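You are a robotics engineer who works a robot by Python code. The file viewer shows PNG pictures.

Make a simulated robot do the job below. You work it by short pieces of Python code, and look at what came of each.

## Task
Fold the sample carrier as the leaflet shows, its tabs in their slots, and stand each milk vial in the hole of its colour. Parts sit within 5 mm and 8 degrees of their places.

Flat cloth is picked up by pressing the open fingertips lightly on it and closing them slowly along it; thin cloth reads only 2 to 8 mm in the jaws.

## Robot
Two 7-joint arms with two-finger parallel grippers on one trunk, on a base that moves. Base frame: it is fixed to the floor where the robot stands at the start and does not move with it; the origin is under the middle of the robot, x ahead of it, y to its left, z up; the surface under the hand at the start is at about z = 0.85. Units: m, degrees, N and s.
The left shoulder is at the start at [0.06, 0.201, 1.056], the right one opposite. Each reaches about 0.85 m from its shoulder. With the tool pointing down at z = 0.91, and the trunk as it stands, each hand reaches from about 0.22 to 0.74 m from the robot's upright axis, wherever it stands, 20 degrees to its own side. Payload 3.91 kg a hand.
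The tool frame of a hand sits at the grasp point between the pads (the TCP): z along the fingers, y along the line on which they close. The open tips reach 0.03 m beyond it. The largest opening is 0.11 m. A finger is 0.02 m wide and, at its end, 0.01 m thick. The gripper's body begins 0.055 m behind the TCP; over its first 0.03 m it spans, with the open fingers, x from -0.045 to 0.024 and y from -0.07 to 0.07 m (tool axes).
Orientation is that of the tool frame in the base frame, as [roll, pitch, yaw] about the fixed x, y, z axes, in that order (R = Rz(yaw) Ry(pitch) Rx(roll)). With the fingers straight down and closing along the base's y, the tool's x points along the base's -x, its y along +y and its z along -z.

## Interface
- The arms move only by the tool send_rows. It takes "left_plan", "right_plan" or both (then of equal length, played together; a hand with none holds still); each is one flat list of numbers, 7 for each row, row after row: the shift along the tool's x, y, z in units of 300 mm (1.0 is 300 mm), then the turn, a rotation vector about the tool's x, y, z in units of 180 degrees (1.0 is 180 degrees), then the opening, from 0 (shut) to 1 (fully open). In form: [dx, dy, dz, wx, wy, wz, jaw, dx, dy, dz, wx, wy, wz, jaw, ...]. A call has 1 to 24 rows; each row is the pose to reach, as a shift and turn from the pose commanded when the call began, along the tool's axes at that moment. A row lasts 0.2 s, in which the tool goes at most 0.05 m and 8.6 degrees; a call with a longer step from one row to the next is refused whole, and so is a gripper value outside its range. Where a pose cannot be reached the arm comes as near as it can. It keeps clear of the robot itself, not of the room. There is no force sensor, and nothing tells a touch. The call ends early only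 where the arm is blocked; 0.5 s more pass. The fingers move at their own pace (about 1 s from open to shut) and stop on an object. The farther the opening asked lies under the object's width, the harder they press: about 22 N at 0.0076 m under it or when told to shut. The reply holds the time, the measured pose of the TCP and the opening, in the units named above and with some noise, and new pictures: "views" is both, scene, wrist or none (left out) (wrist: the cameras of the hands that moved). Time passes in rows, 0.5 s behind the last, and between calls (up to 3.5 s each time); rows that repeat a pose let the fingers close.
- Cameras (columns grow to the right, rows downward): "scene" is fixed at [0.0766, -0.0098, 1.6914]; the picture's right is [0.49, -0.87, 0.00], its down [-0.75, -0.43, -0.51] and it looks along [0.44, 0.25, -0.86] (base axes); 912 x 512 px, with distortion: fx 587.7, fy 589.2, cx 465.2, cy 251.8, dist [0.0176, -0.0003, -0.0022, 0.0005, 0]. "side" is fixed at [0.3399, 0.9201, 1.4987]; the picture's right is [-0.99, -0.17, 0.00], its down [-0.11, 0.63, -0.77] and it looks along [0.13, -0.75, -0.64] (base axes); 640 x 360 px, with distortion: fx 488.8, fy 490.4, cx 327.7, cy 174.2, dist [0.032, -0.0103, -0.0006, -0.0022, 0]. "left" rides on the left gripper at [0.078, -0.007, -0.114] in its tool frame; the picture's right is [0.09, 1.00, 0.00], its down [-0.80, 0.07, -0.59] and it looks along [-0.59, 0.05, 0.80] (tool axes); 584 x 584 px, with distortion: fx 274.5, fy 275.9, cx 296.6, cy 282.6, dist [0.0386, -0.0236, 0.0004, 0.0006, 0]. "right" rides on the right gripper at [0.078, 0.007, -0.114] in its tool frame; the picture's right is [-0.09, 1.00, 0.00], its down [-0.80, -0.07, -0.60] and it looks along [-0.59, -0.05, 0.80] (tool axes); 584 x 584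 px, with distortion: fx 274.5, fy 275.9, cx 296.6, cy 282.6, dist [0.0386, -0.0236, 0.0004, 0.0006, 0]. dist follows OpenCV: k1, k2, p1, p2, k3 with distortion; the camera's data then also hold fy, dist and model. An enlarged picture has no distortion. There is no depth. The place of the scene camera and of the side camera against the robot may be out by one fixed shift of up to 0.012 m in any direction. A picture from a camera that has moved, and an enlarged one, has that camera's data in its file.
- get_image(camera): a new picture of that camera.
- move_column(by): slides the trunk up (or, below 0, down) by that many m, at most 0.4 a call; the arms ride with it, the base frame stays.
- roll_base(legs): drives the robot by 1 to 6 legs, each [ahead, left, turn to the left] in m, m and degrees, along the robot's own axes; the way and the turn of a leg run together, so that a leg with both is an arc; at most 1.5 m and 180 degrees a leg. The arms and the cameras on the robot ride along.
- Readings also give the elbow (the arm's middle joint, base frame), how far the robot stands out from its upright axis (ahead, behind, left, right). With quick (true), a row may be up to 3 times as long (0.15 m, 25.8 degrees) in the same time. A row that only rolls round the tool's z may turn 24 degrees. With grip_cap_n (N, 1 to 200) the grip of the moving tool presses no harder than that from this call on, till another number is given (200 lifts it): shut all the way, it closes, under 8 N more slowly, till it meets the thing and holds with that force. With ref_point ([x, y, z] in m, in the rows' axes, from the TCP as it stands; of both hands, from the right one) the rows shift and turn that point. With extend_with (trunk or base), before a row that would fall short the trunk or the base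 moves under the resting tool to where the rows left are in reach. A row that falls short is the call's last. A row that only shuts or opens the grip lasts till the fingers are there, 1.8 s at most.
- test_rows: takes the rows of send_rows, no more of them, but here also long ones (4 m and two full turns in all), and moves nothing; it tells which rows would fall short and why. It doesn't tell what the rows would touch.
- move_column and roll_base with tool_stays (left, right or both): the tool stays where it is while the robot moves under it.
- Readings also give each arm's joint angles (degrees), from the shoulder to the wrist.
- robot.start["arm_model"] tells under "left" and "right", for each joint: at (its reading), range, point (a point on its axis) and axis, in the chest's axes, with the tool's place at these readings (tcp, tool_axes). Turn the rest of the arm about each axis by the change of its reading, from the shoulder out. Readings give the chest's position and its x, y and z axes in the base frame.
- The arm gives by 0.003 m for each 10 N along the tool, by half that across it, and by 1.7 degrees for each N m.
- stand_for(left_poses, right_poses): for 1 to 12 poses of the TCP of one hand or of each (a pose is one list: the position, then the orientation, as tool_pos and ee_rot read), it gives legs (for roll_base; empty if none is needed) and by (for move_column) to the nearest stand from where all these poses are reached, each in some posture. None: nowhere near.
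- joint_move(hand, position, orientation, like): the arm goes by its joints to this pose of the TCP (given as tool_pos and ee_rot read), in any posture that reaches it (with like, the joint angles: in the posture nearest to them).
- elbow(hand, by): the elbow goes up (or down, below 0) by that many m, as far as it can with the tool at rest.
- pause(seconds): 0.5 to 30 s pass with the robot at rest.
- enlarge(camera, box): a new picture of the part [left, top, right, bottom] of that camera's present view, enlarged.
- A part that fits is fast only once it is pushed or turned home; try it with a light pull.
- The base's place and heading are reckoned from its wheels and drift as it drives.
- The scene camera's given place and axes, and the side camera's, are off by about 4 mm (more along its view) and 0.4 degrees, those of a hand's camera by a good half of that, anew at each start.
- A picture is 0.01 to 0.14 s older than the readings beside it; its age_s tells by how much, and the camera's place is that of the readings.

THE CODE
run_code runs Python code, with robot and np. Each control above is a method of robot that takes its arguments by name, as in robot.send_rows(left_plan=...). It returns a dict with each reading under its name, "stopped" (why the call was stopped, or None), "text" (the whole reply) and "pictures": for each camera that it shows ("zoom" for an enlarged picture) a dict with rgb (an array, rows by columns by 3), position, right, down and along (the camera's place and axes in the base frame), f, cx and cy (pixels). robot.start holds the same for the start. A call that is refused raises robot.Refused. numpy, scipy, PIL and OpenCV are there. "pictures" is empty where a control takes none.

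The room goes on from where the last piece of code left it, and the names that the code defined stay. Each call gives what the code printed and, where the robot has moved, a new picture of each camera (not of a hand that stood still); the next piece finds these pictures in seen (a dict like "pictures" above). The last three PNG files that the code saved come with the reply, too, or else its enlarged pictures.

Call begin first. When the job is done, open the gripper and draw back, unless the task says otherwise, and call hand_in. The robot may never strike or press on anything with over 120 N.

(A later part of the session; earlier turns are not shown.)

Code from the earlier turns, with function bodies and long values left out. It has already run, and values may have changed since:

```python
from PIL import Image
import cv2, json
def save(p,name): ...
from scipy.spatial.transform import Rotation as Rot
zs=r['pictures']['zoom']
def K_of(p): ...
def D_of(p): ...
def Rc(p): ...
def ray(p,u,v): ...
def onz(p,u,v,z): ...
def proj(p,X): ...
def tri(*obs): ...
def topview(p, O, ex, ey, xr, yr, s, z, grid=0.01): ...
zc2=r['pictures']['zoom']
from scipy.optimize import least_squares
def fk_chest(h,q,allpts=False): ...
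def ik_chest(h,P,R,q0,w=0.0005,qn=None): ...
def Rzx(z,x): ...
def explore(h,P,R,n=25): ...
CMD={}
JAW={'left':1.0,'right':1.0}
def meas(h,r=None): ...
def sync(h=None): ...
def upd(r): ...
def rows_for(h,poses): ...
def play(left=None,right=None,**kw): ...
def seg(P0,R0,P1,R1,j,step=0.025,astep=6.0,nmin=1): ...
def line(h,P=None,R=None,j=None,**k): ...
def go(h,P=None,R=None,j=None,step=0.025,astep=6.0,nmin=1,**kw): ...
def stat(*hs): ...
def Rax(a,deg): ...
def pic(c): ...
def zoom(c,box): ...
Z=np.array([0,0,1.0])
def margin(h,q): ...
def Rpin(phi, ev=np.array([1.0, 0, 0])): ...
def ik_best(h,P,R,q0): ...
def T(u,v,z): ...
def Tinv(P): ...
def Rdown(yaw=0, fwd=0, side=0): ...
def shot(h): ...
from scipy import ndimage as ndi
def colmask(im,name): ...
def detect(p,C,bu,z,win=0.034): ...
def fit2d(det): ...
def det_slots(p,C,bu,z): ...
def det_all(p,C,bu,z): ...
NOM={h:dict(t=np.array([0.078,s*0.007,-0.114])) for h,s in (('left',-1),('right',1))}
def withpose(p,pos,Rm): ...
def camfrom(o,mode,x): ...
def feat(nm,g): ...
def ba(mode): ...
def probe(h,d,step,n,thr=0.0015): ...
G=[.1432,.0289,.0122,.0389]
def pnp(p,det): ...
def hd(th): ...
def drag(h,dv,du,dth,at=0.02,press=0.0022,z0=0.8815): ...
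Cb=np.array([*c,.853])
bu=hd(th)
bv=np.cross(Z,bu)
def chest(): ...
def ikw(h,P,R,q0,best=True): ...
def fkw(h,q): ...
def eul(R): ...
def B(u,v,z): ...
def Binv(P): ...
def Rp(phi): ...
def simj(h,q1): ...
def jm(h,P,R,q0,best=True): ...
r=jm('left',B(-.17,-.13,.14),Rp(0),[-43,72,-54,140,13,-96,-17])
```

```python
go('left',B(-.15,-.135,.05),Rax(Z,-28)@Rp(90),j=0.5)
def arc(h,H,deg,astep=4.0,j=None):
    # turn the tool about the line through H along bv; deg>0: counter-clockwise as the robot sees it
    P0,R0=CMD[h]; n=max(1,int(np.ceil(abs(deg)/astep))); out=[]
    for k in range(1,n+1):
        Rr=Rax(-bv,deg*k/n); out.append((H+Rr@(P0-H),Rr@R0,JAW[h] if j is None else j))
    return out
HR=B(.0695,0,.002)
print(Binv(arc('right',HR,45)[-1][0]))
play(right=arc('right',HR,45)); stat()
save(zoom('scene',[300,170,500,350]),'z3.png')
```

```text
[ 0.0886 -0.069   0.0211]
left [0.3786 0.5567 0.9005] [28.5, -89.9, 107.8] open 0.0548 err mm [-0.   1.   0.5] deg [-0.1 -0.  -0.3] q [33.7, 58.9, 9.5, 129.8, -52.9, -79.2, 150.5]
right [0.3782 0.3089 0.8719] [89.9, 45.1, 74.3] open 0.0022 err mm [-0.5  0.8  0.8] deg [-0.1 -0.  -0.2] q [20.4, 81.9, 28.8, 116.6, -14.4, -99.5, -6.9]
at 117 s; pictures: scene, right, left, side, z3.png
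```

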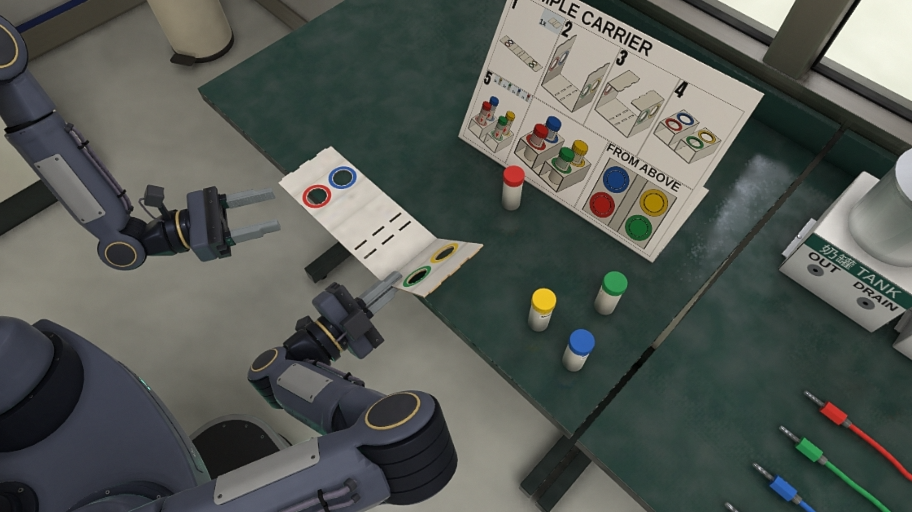

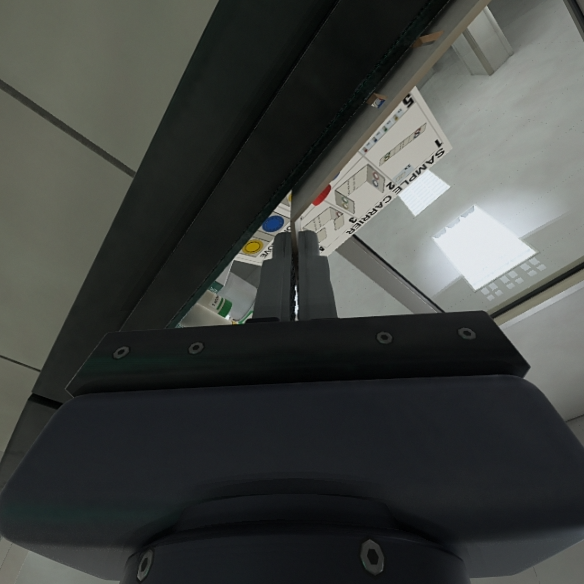

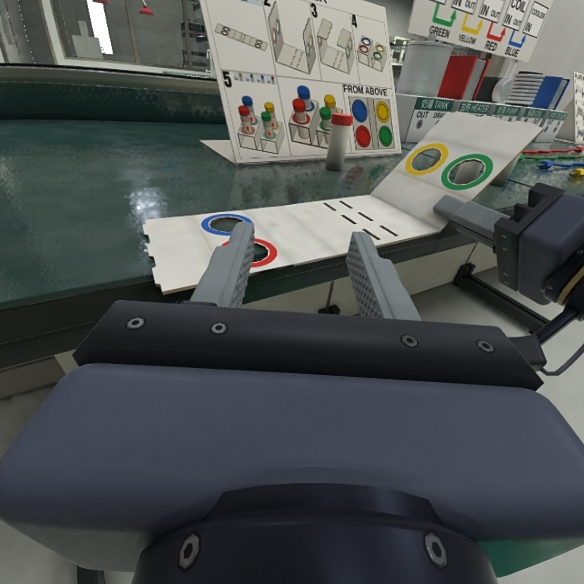

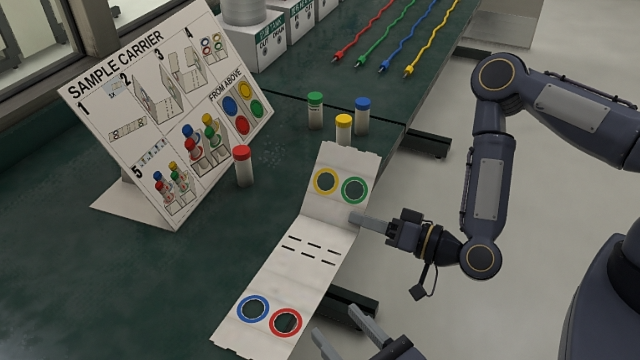

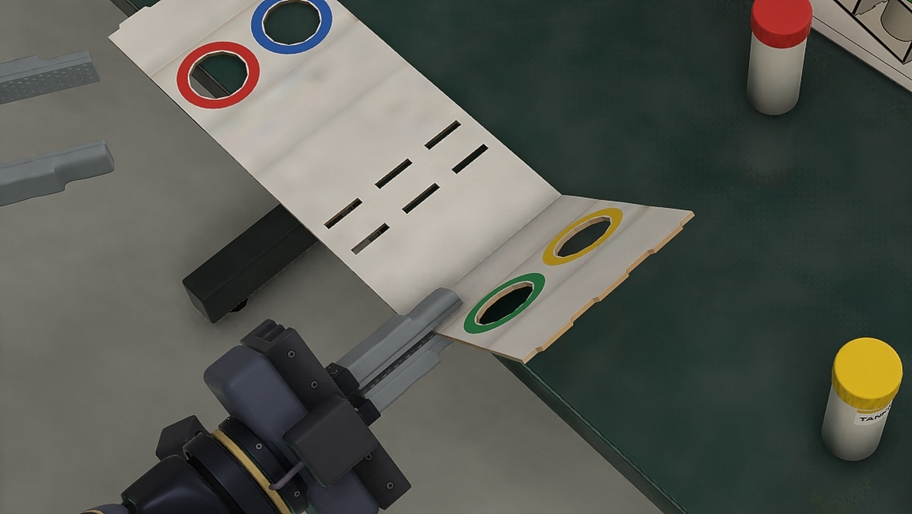

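```python
play(right=arc('right',HR,47)); stat('right')
go('right',j=0.30); go('right',nmin=4); stat('right')
DIM=dict(b=.0695,a=.045,t=.057,c=.043,tab=.003,w=.06,th=.003)
def chain(s,ang):
    # mid-plane hinge points (u,z) of side s=+1 right, -1 left; ang = three fold angles in degrees
    pts=[np.array([DIM['b'],DIM['th']/2])]; a=0; dirs=[]
    for L,d in zip((DIM['a'],DIM['t'],DIM['c']),ang):
        a+=np.radians(d); e=np.array([np.cos(a),np.sin(a)]); dirs.append(e); pts.append(pts[-1]+L*e)
    pts.append(pts[-1]+DIM['tab']*e)
    return np.array(pts)*[s,1],np.array(dirs)*[s,1]
def wire(aL,aR):
    L=[]; w=DIM['w']
    for s,ang in ((-1,aL),(1,aR)):
        p,dd=chain(s,ang)
        for v in (-w,w): L.append([B(0,v,DIM['th']/2)]+[B(x,v,z) for x,z in p[:4]])
        for x,z in p[:4]: L.append([B(x,-w,z),B(x,w,z)])
        c=(p[1]+p[2])/2
        for v in (-G[1],G[1]): L.append([B(c[0]+.025*np.cos(t)*dd[1][0],v+.025*np.sin(t),c[1]+.025*np.cos(t)*dd[1][1]) for t in np.linspace(0,2*np.pi,25)])
        for v in (-G[3],0,G[3]):
            L.append([B(s*G[2]+a,v+b,DIM['th']) for a,b in ((-.0022,-.013),(.0022,-.013),(.0022,.013),(-.0022,.013),(-.0022,-.013))])
    return L
def overlay(p,L,col=(255,0,255),scale=1):
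    im=np.asarray(p['rgb']).astype(np.uint8).copy()
    if scale!=1: im=cv2.resize(im,None,fx=scale,fy=scale,interpolation=cv2.INTER_CUBIC)
    for l in L:
        l=np.array(l); l=np.vstack([np.linspace(l[i],l[i+1],6) for i in range(len(l)-1)])
        if (((l-p['position'])@p['along'])<0.02).any(): continue
        uv=(proj(p,l)+.5)*scale-.5; cv2.polylines(im,[np.round(uv*16).astype(np.int32)],False,col,1,cv2.LINE_AA,4)
    return im
def sv(im,n): Image.fromarray(im).save(n)
pl=zoom('left',[290,40,570,320]); sv(overlay(pl,wire([0,0,0],[80,0,0]),scale=1.5),'z1.png')
ps=zoom('side',[230,100,430,300]); sv(overlay(ps,wire([0,0,0],[80,0,0]),scale=1.5),'z2.png')
```

```text
right [0.3844 0.3283 0.8767] [-81.3, 88.3, -96.9] open 0.0022 err mm [ 0.4  0.9 -2.3] deg [ 0.2 -0.3 -0.2] q [5.3, 77.0, 19.2, 115.8, -0.8, -102.3, -40.6]
right [0.3846 0.3279 0.8772] [-94.0, 87.8, -109.5] open 0.0331 err mm [ 0.6  0.5 -1.8] deg [-0.1  0.2 -0.1] q [5.2, 76.6, 19.3, 116.0, -0.4, -101.8, -41.0]
at 122 s; pictures: scene, right, left, side, z1.png, z2.png
```

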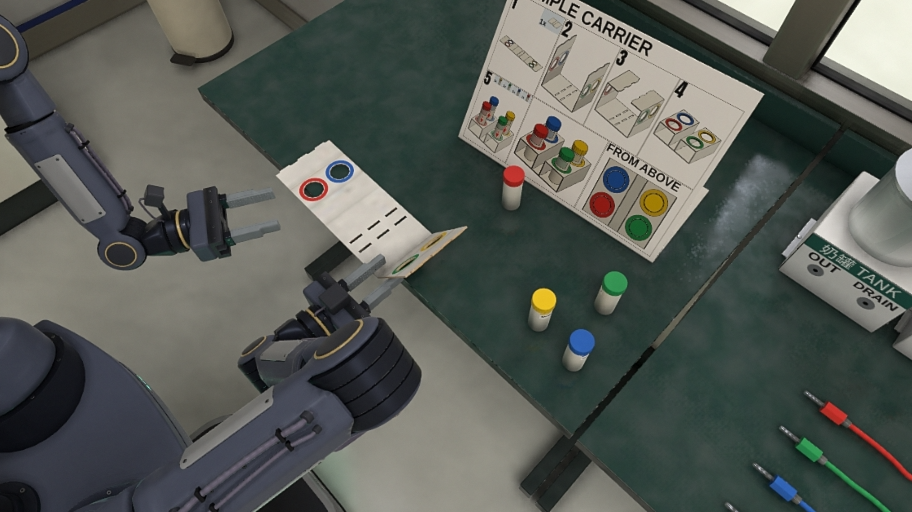

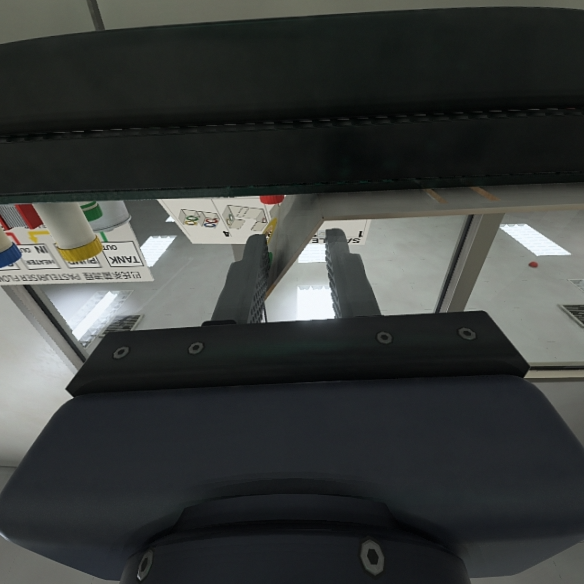

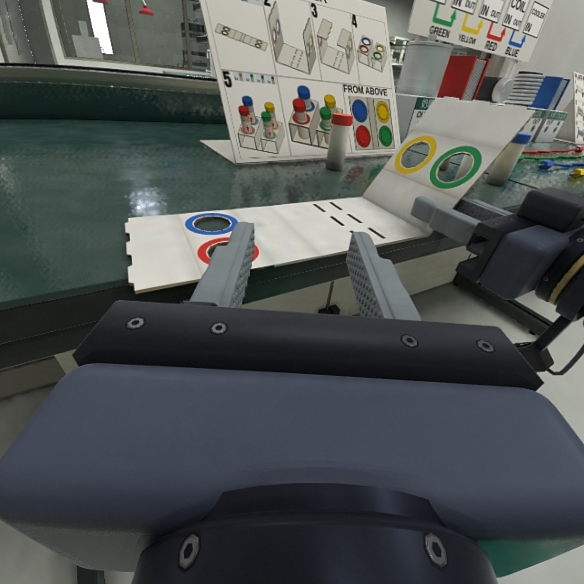

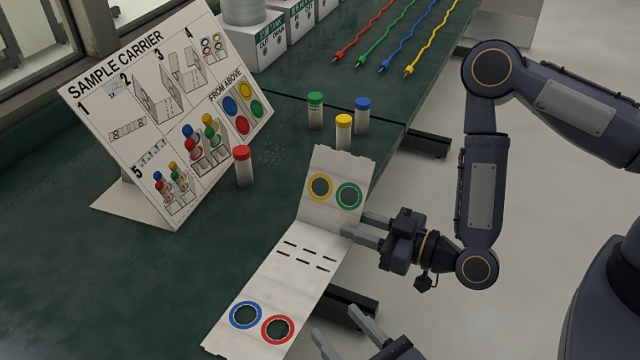

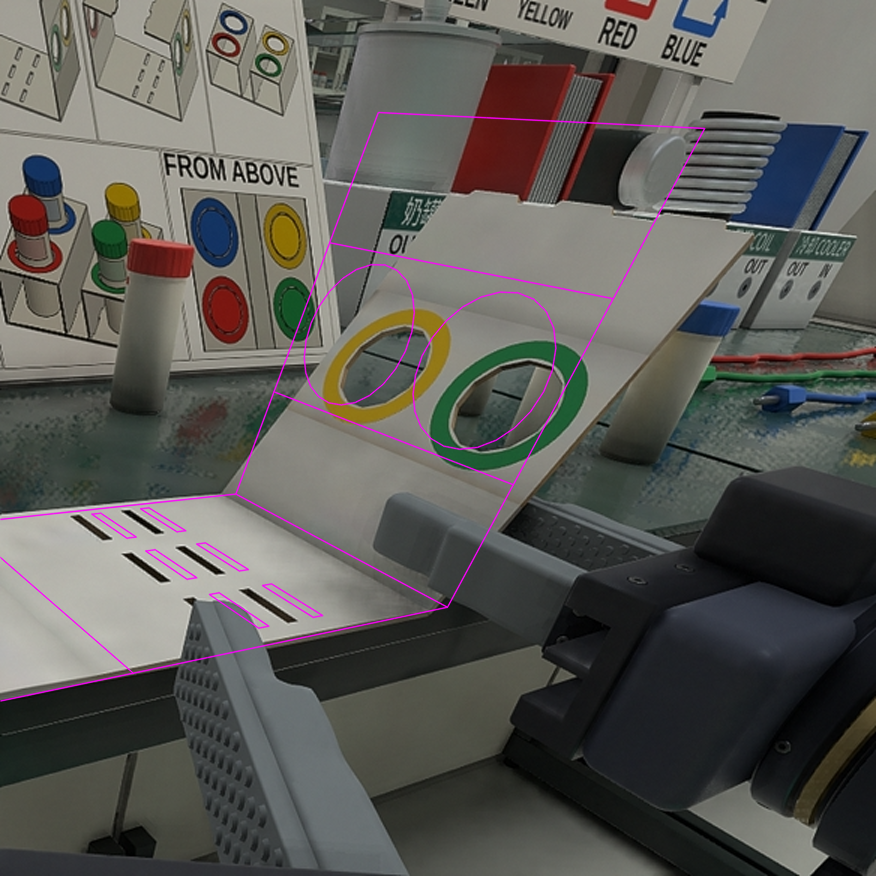

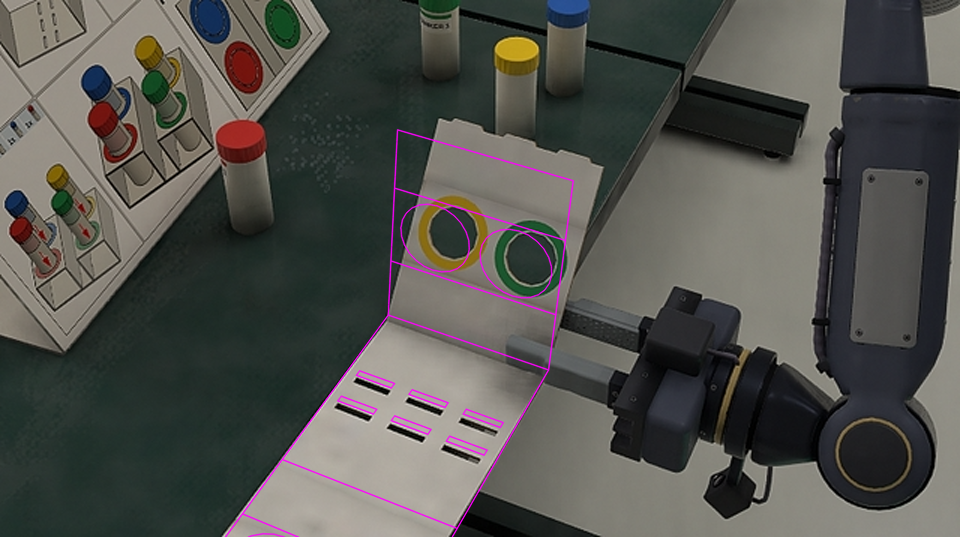

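```python
C0=np.array([.5425,.3372,.853]); th0=np.radians(-110.19)
FIX={}
for nm,p in (('scene',zc2),('side',zs)):
    d=det_all(p,np.array([.5399,.33,.8525]),hd(np.radians(-110.4)),.8525)
    def f(x):
        Rr=Rot.from_rotvec(x[3:]).as_matrix(); q=withpose(p,C0+Rr@(p['position']-C0)+x[:3],Rr@Rc(p).T)
        res=[proj(q,C0+hd(th0)*feat(k,G)[0]+np.cross(Z,hd(th0))*feat(k,G)[1])[0]-d[k][0] for k in d]
        return np.concatenate([np.ravel(res),x[:3]/.01*.5,x[3:]/.004*.5])
    s=least_squares(f,np.zeros(6),x_scale=1e-3); FIX[nm]=s.x; print(nm,len(d),s.x[:3]*1000,np.degrees(s.x[3:]),np.sqrt(np.mean(s.fun[:-6]**2)))
def fixp(c,p):
    p=dict(p)
    if c in FIX:
        x=FIX[c]; Rr=Rot.from_rotvec(x[3:]).as_matrix(); return withpose(p,C0+Rr@(p['position']-C0)+x[:3],Rr@Rc(p).T)
    x=HFIX[c]; Rm=Rc(p).T; R=Rm@NOM[c]['R'].T
    return withpose(p,p['position']+R@x[:3],R@Rot.from_rotvec(x[3:6]).as_matrix()@NOM[c]['R'])
HFIX={'left':np.zeros(6),'right':np.zeros(6)}
def pic(c): return fixp(c,robot.get_image(camera=c)['pictures'][c])
def zoom(c,box): return fixp(c,robot.enlarge(camera=c,box=[int(round(b)) for b in box])['pictures']['zoom'])
CAMS={c:fixp(c,robot.start['pictures'][c]) for c in ('scene','side')}
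def zoomat(c,P,rad):
    p=CAMS[c] if c in CAMS else pic(c); uv=proj(p,P)[0]; r=p['f']*rad/((P-p['position'])@p['along']); H,W=p['rgb'].shape[:2]
    rx=r*W/H; rx=min(rx,W/2); r=min(r,H/2); u=np.clip(uv[0],rx,W-rx); v=np.clip(uv[1],r,H-r)
    return zoom(c,[u-rx,v-r,u+rx,v+r])
ANG={-1:[0,0,0],1:[60,0,0]}
def setpose(C,th):
    global Cb,bu,bv
    Cb=np.array([C[0],C[1],.853]); bu=hd(th); bv=np.cross(Z,bu)
def curth(): return np.arctan2(bu[1],bu[0])
RING={'red':(-1,-1),'blue':(-1,1),'green':(1,-1),'yellow':(1,1)}
def mp(nm,cam=None):
    # named model point. rings; slots s<i><k>; corners 'L0n'..'R3f' (hinge index 0..3, near/far)
    if nm in RING:
        s,k=RING[nm]; p,dd=chain(s,ANG[s]); c=(p[1]+p[2])/2; P=B(c[0],k*G[1],c[1]); n=bu*(-dd[1][1])+Z*dd[1][0]
        if cam is not None: P=P+n*np.sign((cam-P)@n)*DIM['th']/2
        return P
    if nm[0]=='s': u,v=feat(nm,G); return B(u,v,DIM['th'])
    s=-1 if nm[0]=='L' else 1; p,dd=chain(s,ANG[s]); x,z=p[int(nm[1])]
    return B(x,{'n':-1,'f':1,'m':0}[nm[2]]*DIM['w'],z)
def det_ring(p,nm,win=0.042):
    s,k=RING[nm]; pp,dd=chain(s,ANG[s]); e=bu*dd[1][0]+Z*dd[1][1]; c=mp(nm,p['position']); st=0.0003
    n=np.cross(e,bv); view=(p['position']-c)/np.linalg.norm(p['position']-c)
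    if abs(n@view)<0.2 or (c-p['position'])@p['along']<0.03: return None
    im=topview(p,c,e,bv,(-win,win),(-win,win),st,None,grid=0); m=colmask(im,nm); m=ndi.binary_closing(m,iterations=2)
    lab,nn=ndi.label(m)
    for i in range(1,nn+1):
        mm=lab==i; f=ndi.binary_fill_holes(mm); A=f.sum()*st*st
        if 0.0014<A<0.0027 and mm.sum()<0.75*f.sum() and not (f[0].any() or f[-1].any() or f[:,0].any() or f[:,-1].any()):
            cy,cx=ndi.center_of_mass(f); return proj(p,c+e*(cx*st-win)+bv*(win-cy*st))[0]
def auto(p,slots=True,rings=True):
    o=[]
    if rings:
        for nm in RING:
            uv=det_ring(p,nm)
            if uv is not None: o.append((p,nm,uv))
    if slots:
        for k,v in det_slots(p,Cb,bu,.853).items(): o.append((p,k,v[0]))
    return o
def fit(obs,free,pose=True,quiet=False):
    C_,t_=Cb.copy(),curth(); a0=[ANG[s][i] for s,i in free]
    def setx(x):
        setpose(C_+[x[0],x[1],0],t_+x[2]) if pose else None
        for (s,i),a in zip(free,x[3:]): ANG[s][i]=float(a*100)
    def f(x):
        setx(x); r=[]
        for p,nm,uv in obs:
            P=mp(nm,p['position']); r+=list((proj(p,P)[0]-uv)/p['f']*np.linalg.norm(P-p['position'])*1000)
        return np.concatenate([r,x[:3]*1,(x[3:]-np.array(a0)/100)*0.5])
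    s=least_squares(f,np.concatenate([[0,0,0],np.array(a0)/100]),x_scale=1e-2,loss='soft_l1',f_scale=1.5); f(s.x)
    if not quiet:
        print('pose',(Tinv(Cb)[:2]*1000).round(1),round(np.degrees(curth())+105.25,2),'ANG',{k:np.round(v,1).tolist() for k,v in ANG.items()})
        print('res',[(o[1],round(float(np.hypot(*s.fun[2*i:2*i+2])),1)) for i,o in enumerate(obs)])
def show(p,n,scale=1): sv(overlay(p,wire(ANG[-1],ANG[1]),scale=scale),n)
setpose(Cb-bu*.010,curth())
pc=zoomat('scene',B(0,0,.04),.17); ps=zoomat('side',B(0,0,.04),.19); pl=pic('left')
fit(auto(pc,slots=False)+auto(ps,slots=False),[(1,0)])
fit(auto(pc)+auto(ps),[(1,0)])
show(pc,'z1.png'); show(ps,'z2.png',1.5); show(pl,'z3.png',1.5)
```

```text
scene 8 [1.7571 5.2072 4.2744] [-0.0587 -0.0049 -0.0097] 0.08857634685134974
side 8 [ 1.4554 10.2467  3.5783] [ 0.0073 -0.0315  0.0579] 0.09342987964105887
pose [-39.8  38.5] -1.01 ANG {-1: [0, 0, 0], 1: [52.7, 0.0, 0.0]}
res [('red', 0.4), ('blue', 0.2), ('red', 0.2), ('blue', 0.4), ('green', 0.1), ('yellow', 0.1)]
pose [-39.5  38.1] -1.15 ANG {-1: [0, 0, 0], 1: [54.3, 0.0, 0.0]}
res [('red', 0.6), ('blue', 0.5), ('s00', 0.2), ('s01', 0.3), ('s02', 0.3), ('s10', 0.2), ('s11', 0.4), ('s12', 0.3), ('red', 0.2), ('blue', 0.0), ('green', 0.4), ('yellow', 0.1), ('s00', 1.2), ('s01', 0.1), ('s02', 0.2), ('s10', 0.4), ('s11', 0.1), ('s12', 0.2)]
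at 122 s; pictures: z1.png, z2.png, z3.png
```

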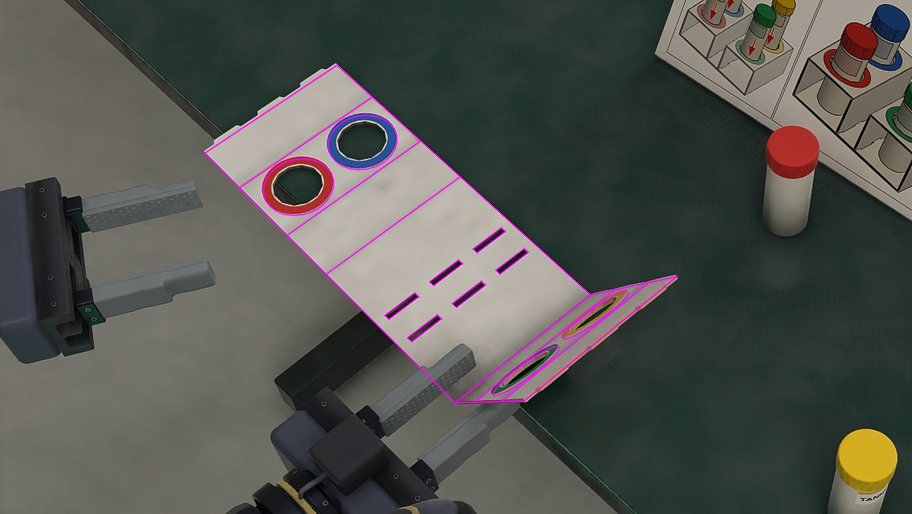

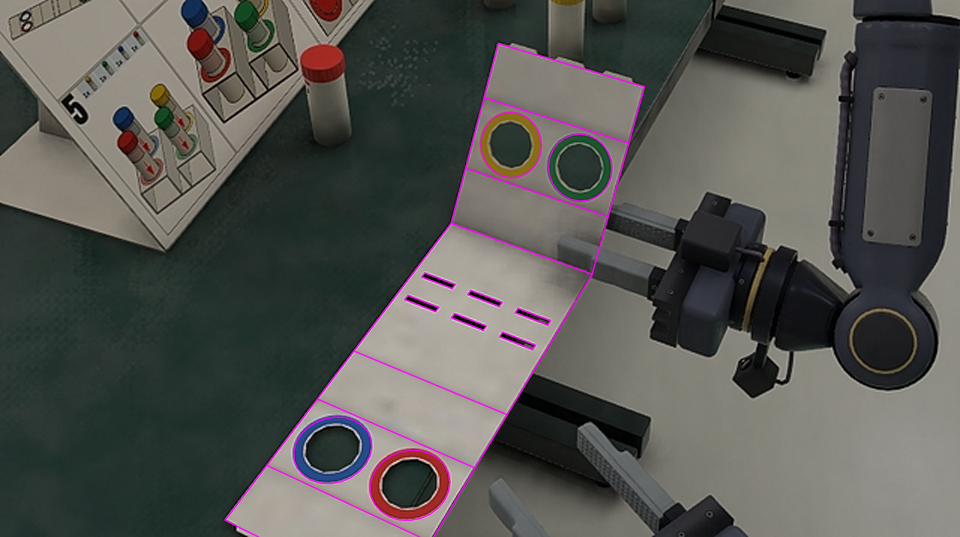

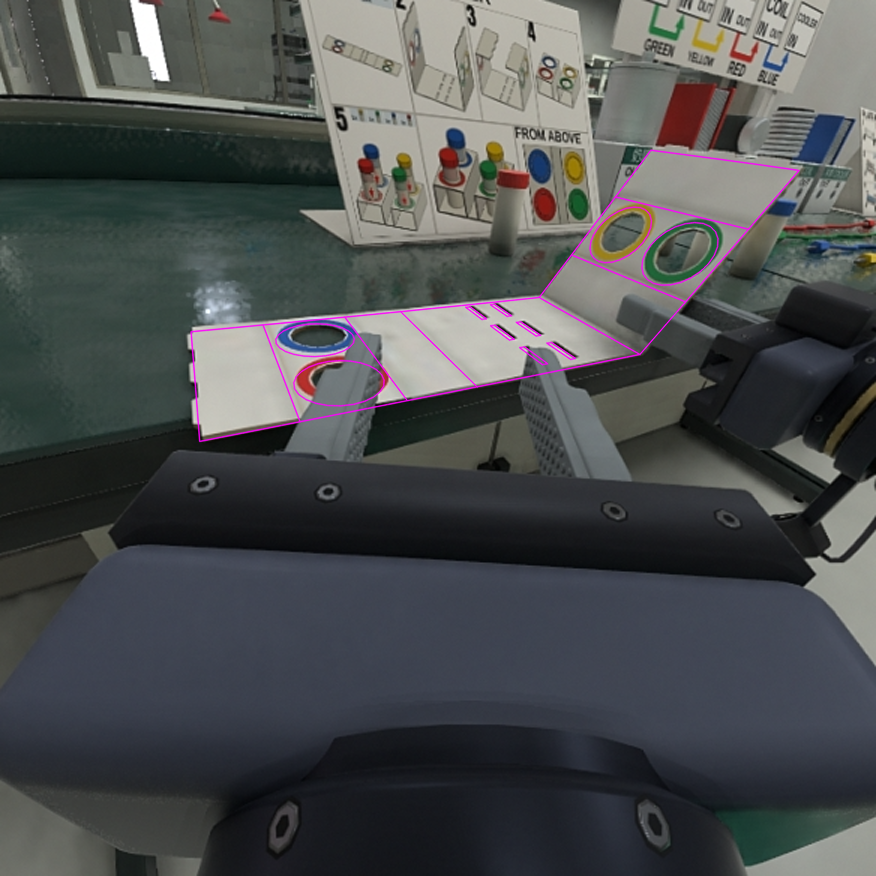

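```python
def camtool(h):
    p=robot.get_image(camera=h)['pictures'][h]; R=Rc(p).T@NOM[h]['R'].T; return p['position']-R@NOM[h]['t'],R
def est(h):
    P1,R1=meas(h); P2,R2=camtool(h)
    return 0.35*P1+0.65*P2,Rot.from_matrix(np.array([R1,R2])).mean().as_matrix()
def exact(h,P=None,R=None,**k):
    # free air only: go, then take out the left-over offset
    if P is not None or R is not None: go(h,P,R,**k)
    Pt,Rt=CMD[h]; CMD[h]=est(h); e=CMD[h][0]-Pt; go(h,Pt,Rt); print(h,'offset taken out',(e*1000).round(1))
def onwall(s,ang,d,v):
    a=np.radians(ang); return B(s*(DIM['b']+d*np.cos(a)),v,.0015+d*np.sin(a))
exact('right',onwall(1,54,.030,-.070)+Z*.0008,Rp(180+54),astep=4)
for i in range(3):
    go('right'); print(Binv(meas('right')[0])*1000,Binv(camtool('right')[0])*1000,Binv(CMD['right'][0])*1000)
go('right',j=0.0); go('right',nmin=1); stat('right')
HR=B(.0695,0,.0023)
play(right=arc('right',HR,36))
# slide back to the middle and square up while the wall is held
C1=T(-0.025,0.037,0.003); Rr=Rax(Z,-105.25-np.degrees(curth())); P,R=CMD['right']
go('right',C1+Rr@(P-Cb),Rr@R,step=0.004); setpose(C1,np.radians(-105.25)); HR=B(.0695,0,.0023)
play(right=arc('right',HR,40)); stat('right')
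ANG[1][0]=130
pc=zoomat('scene',B(0,0,.04),.17); ps=zoomat('side',B(0,0,.04),.19); pl=pic('left')
fit(auto(pc)+auto(ps),[(1,0)])
show(pc,'z1.png'); show(ps,'z2.png',1.5); show(pl,'z3.png',1.5)
```

```text
right offset taken out [ 0.2 -0.2  0.7]
[ 87.5405 -70.3186  25.6   ] [ 87.9156 -71.7216  25.9639] [ 87.1336 -70.      26.5705]
[ 87.5405 -70.3186  25.6   ] [ 87.9117 -71.7084  25.9639] [ 87.1336 -70.      26.5705]
[ 87.5405 -70.3186  25.6   ] [ 87.9156 -71.7216  26.0775] [ 87.1336 -70.      26.5705]
right [0.3803 0.3253 0.8762] [90.3, 53.9, 73.9] open 0.0018 err mm [-0.5 -0.2 -0.4] deg [0.1 0.1 0.1] q [16.6, 83.5, 28.8, 115.3, -11.0, -102.0, -15.4]
right [0.3873 0.3464 0.8751] [-90.2, 49.8, -105.2] open 0.0018 err mm [ 0.4  0.8 -0.2] deg [-0.2  0.2  0.2] q [-6.6, 77.8, 9.8, 113.3, 8.5, -102.1, -68.1]
pose [-26.7  38.1] 0.12 ANG {-1: [0, 0, 0], 1: [130.6, 0.0, 0.0]}
res [('red', 0.8), ('blue', 0.7), ('green', 0.2), ('yellow', 0.2), ('s01', 2.8), ('s02', 2.9), ('red', 0.2), ('blue', 0.1), ('s00', 1.0), ('s01', 0.2), ('s02', 0.7), ('s10', 1.8), ('s11', 0.4), ('s12', 0.7)]
at 132 s; pictures: scene, right, side, z1.png, z2.png, z3.png
```

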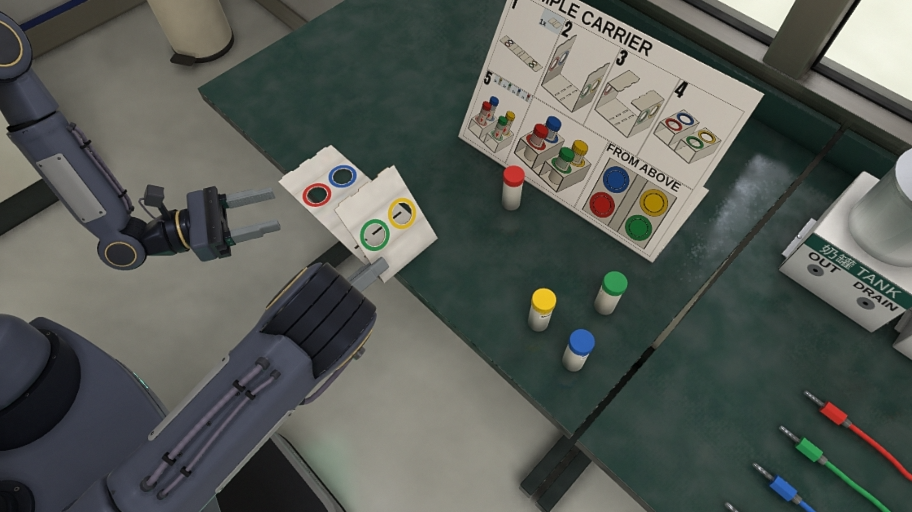

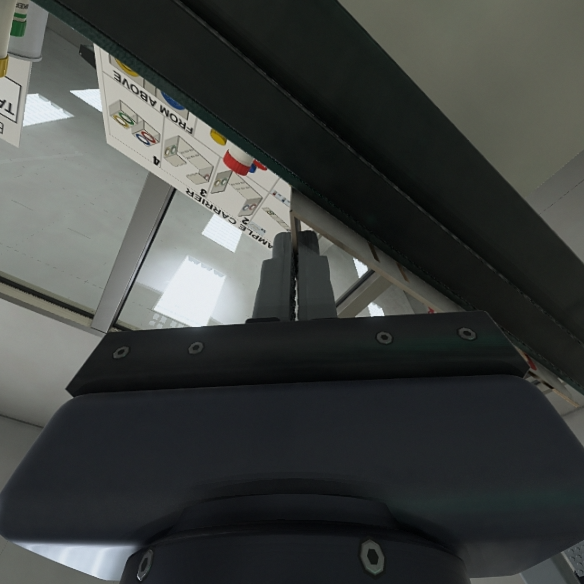

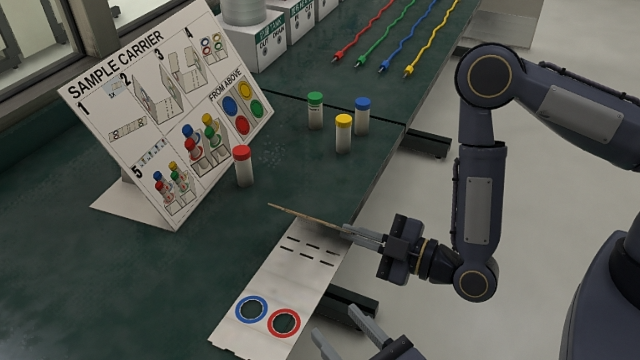

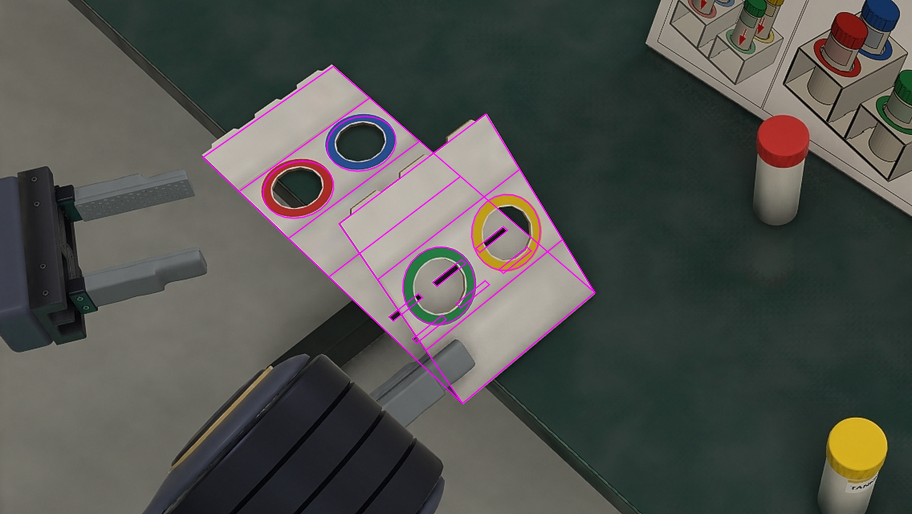

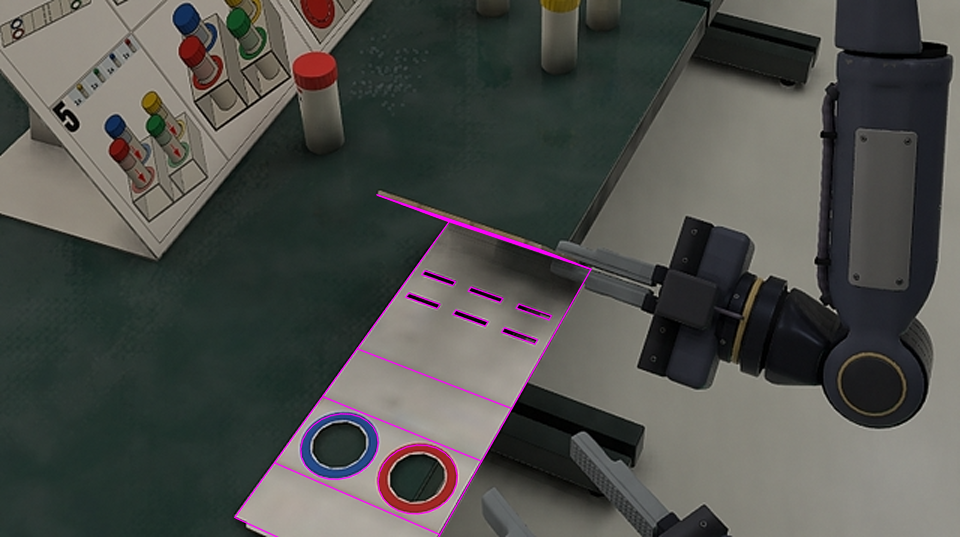

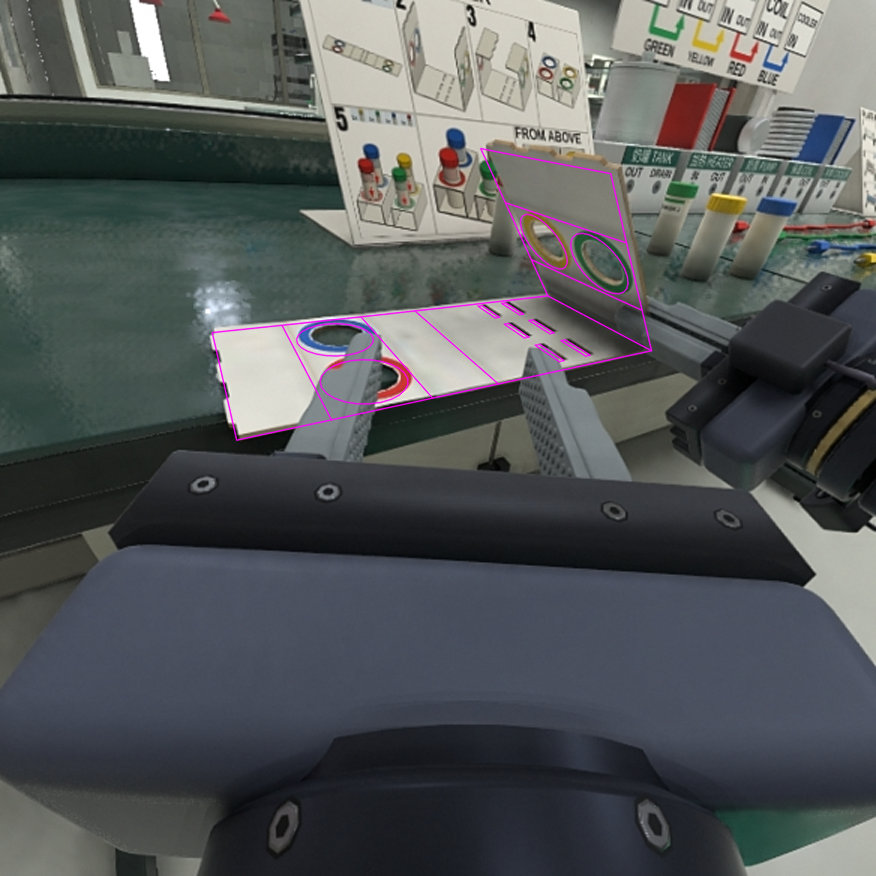

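```python
play(right=arc('right',HR,-38)); go('right',j=0.25); go('right',nmin=4); stat('right')
ANG[1][0]=90
def look(free,cams=('scene','side'),c=None,sh=True,extra=[]):
    global pc,ps
    c=B(0,0,.04) if c is None else c
    pc=zoomat('scene',c,.16); ps=zoomat('side',c,.18); P={'scene':pc,'side':ps}
    for it in range(2):
        o=sum([auto(P[k]) for k in cams],[])+extra; fit(o,free,quiet=it==0)
    if sh: show(pc,'z1.png'); show(ps,'z2.png',1.5)
look([(1,0)])
```

```text
right [0.3829 0.3279 0.8824] [-91.4, 87.8, -106.7] open 0.028 err mm [ 0.7 -0.   0. ] deg [-0.2  0.  -0.1] q [5.9, 78.1, 18.8, 115.6, -2.1, -102.3, -40.9]
pose [-25.8  37.7] -0.02 ANG {-1: [0, 0, 0], 1: [85.5, 0.0, 0.0]}
res [('red', 0.7), ('blue', 0.7), ('green', 0.0), ('yellow', 0.4), ('s00', 0.2), ('s01', 0.3), ('s02', 0.4), ('s10', 0.7), ('red', 0.3), ('blue', 0.2), ('yellow', 0.2), ('s00', 0.3), ('s01', 0.1), ('s02', 0.3), ('s10', 1.5), ('s11', 0.2), ('s12', 0.4)]
at 136 s; pictures: scene, right, side, z1.png, z2.png
```

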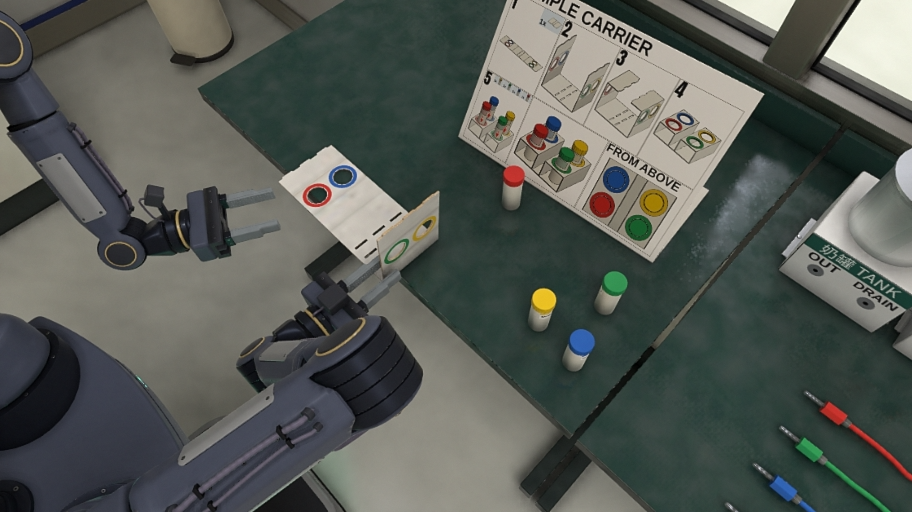

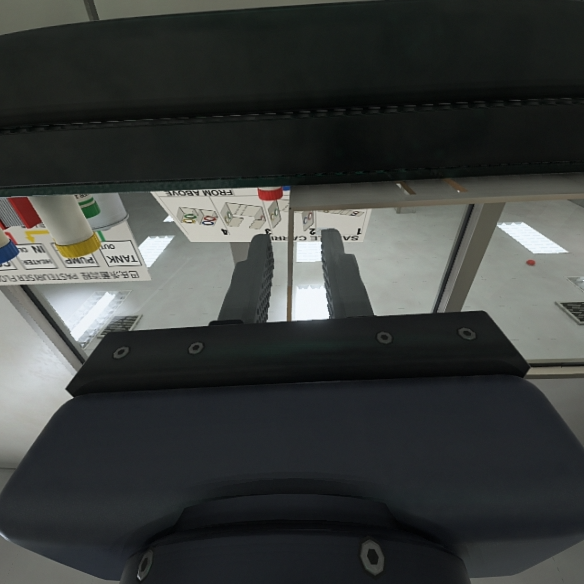

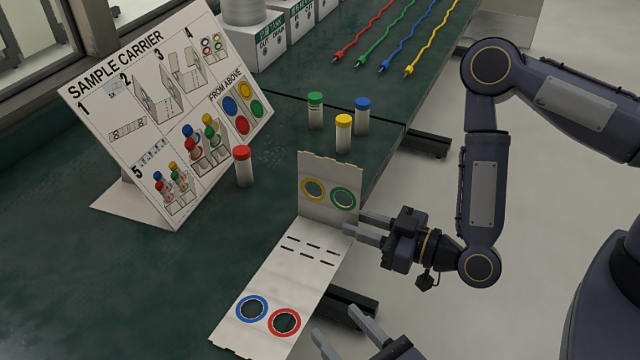

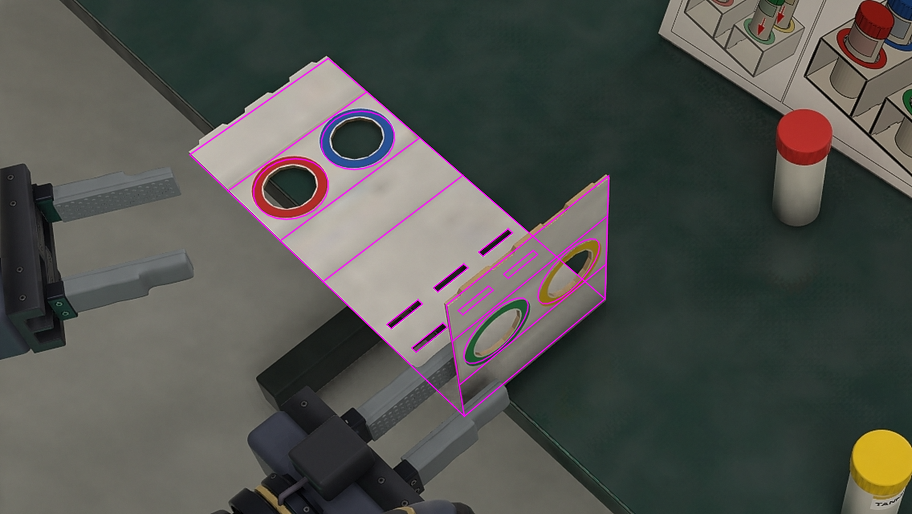

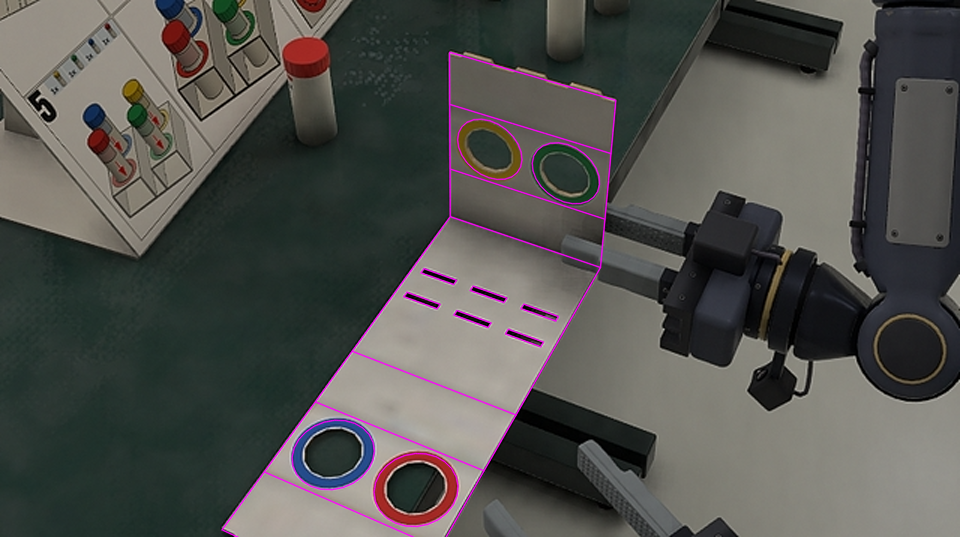

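```python
go('right',onwall(1,86,.030,-.070)+Z*.0008,Rp(180+86),astep=4)
go('right',j=0.0); go('right',nmin=1); stat('right')
HR=B(.0695,0,.0023)
play(right=arc('right',HR,50)); go('right',nmin=3); stat('right')
play(right=arc('right',HR,-45)); go('right',j=0.25); go('right',nmin=4); stat('right')
go('right',CMD['right'][0]-bv*0.05,step=0.012)
go('right',B(.15,-.13,.05),Rp(270))
ANG[1][0]=90; look([(1,0)])
```

```text
right [0.3825 0.3267 0.8829] [93.9, 86.1, 78.6] open 0.002 err mm [0.4 1.1 0.7] deg [-0.   0.3 -0. ] q [7.7, 78.4, 20.2, 115.7, -3.5, -101.9, -36.7]
right [0.3887 0.3493 0.8724] [-90.2, 44.0, -105.3] open 0.002 err mm [ 0.3  0.9 -0.7] deg [0.  0.1 0.1] q [-8.8, 78.4, 8.1, 112.5, 10.4, -101.9, -71.9]
right [0.3828 0.3295 0.8815] [-113.2, 89.0, -128.7] open 0.0281 err mm [-0.   1.4 -0.8] deg [ 0.2  0.4 -0.2] q [5.5, 78.1, 19.2, 115.5, -1.2, -102.3, -39.9]
pose [-28.1  37.6] -0.45 ANG {-1: [0, 0, 0], 1: [90.8, 0.0, 0.0]}
res [('red', 0.4), ('blue', 0.4), ('green', 0.3), ('yellow', 0.4), ('s00', 0.2), ('red', 0.2), ('blue', 0.1), ('yellow', 0.2), ('s00', 1.4), ('s01', 0.1), ('s02', 0.3), ('s10', 1.4), ('s11', 0.2), ('s12', 0.5)]
at 149 s; pictures: scene, right, side, z1.png, z2.png
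```

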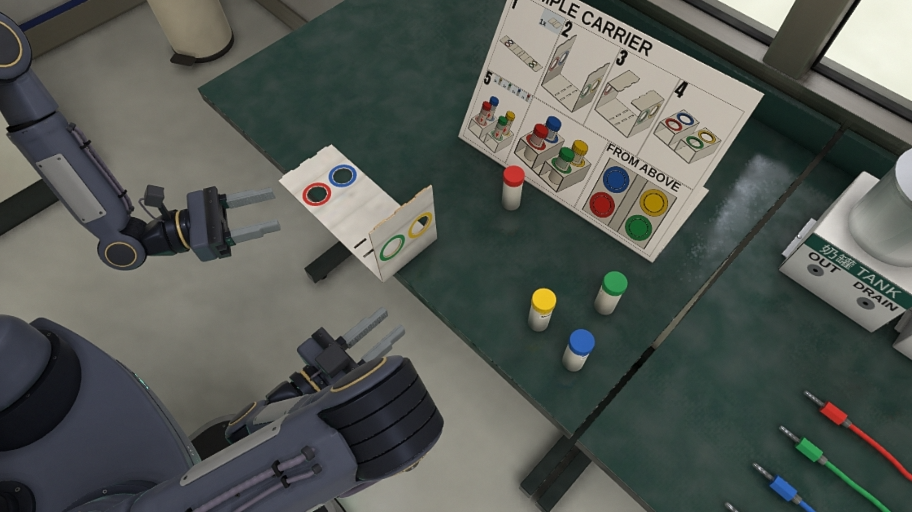

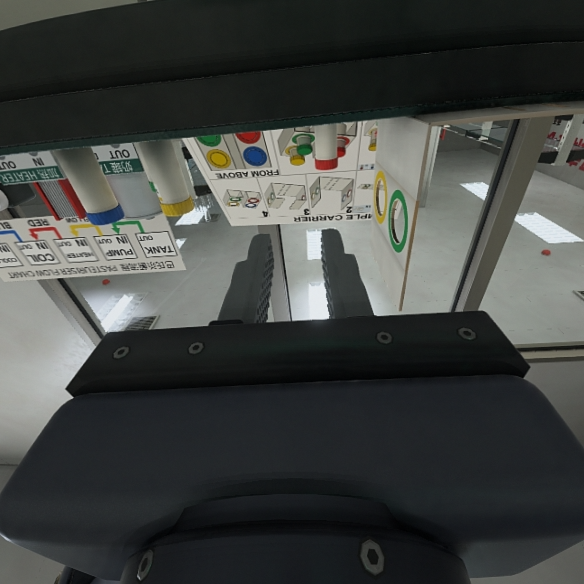

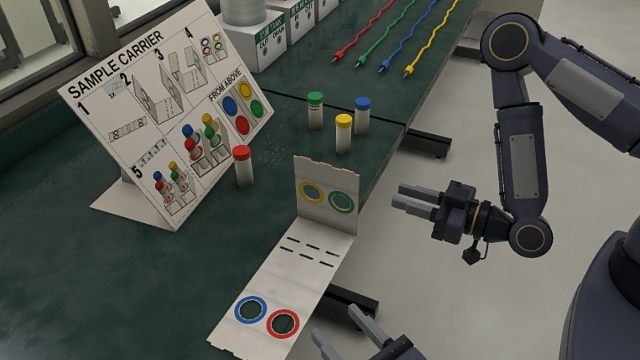

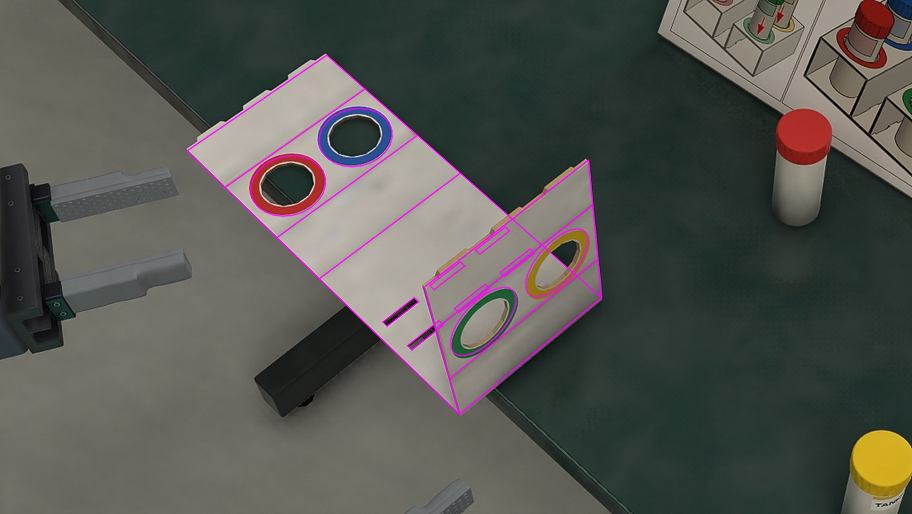

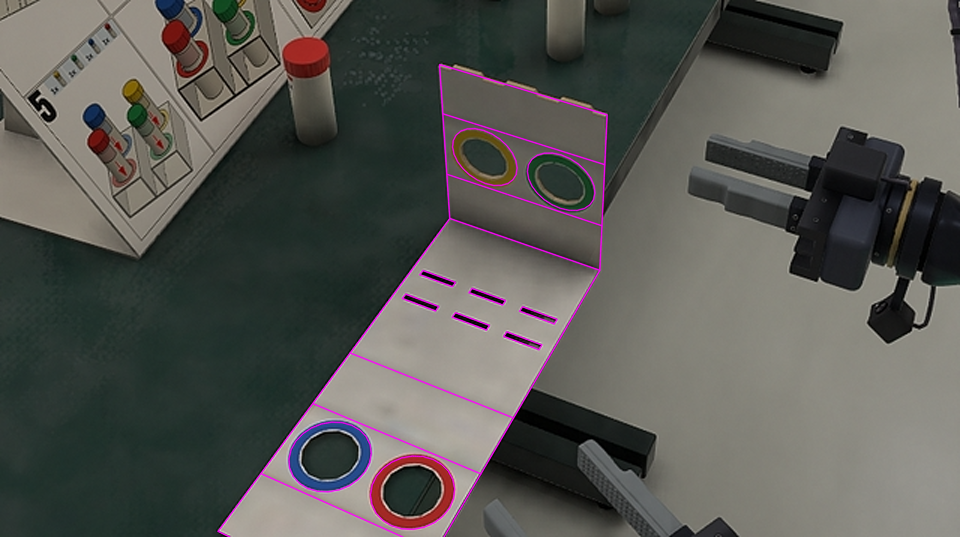

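```python
go('right',B(.19,-.135,.06),Rp(180),astep=8); go('right',None,Rp(90),astep=8); go('right',B(.17,-.135,.05),Rax(Z,25)@Rp(90),j=0.5); stat('right')
go('left',B(-.15,-.125,.03),Rp(45),j=0.28,astep=8)
go('left',B(-.0995,-.105,.0023),Rp(0),astep=8); exact('left'); stat('left')
go('left',B(-.0995,-.070,.0023),step=0.008); stat('left')
save(zoom('left',[200,140,400,340]),'z3.png')
look([(1,0)])
```

```text
right [0.2922 0.2511 0.8992] [171.5, -89.8, 17.6] open 0.0552 err mm [-0.9 -0.2 -0.8] deg [-0.1  0.2 -0.2] q [74.8, 83.8, 49.6, 130.3, -51.9, -43.0, 114.0]
left offset taken out [0.5 1.6 0.2]
left [0.3954 0.5015 0.854 ] [-90.0, 0.1, -105.9] open 0.0306 err mm [ 0.5 -1.1  1.7] deg [ 0.1 -0.  -0.2] q [-0.2, 79.0, 3.3, 120.4, 0.5, -109.4, 66.8]
left [0.4269 0.4903 0.8532] [-89.9, 0.1, -105.8] open 0.0306 err mm [-1.7 -2.9  0.9] deg [ 0.1 -0.1 -0.1] q [0.0, 77.4, 3.6, 115.1, 0.4, -102.6, 66.5]
pose [-28.2  37.6] -0.46 ANG {-1: [0, 0, 0], 1: [90.7, 0.0, 0.0]}
res [('red', 0.6), ('blue', 0.3), ('green', 0.3), ('yellow', 0.3), ('s00', 0.2), ('red', 0.1), ('blue', 0.2), ('yellow', 0.3), ('s00', 1.1), ('s01', 0.1), ('s02', 0.4), ('s10', 1.5), ('s11', 0.2), ('s12', 0.4)]
at 163 s; pictures: scene, right, left, side, z3.png, z1.png, z2.png
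```

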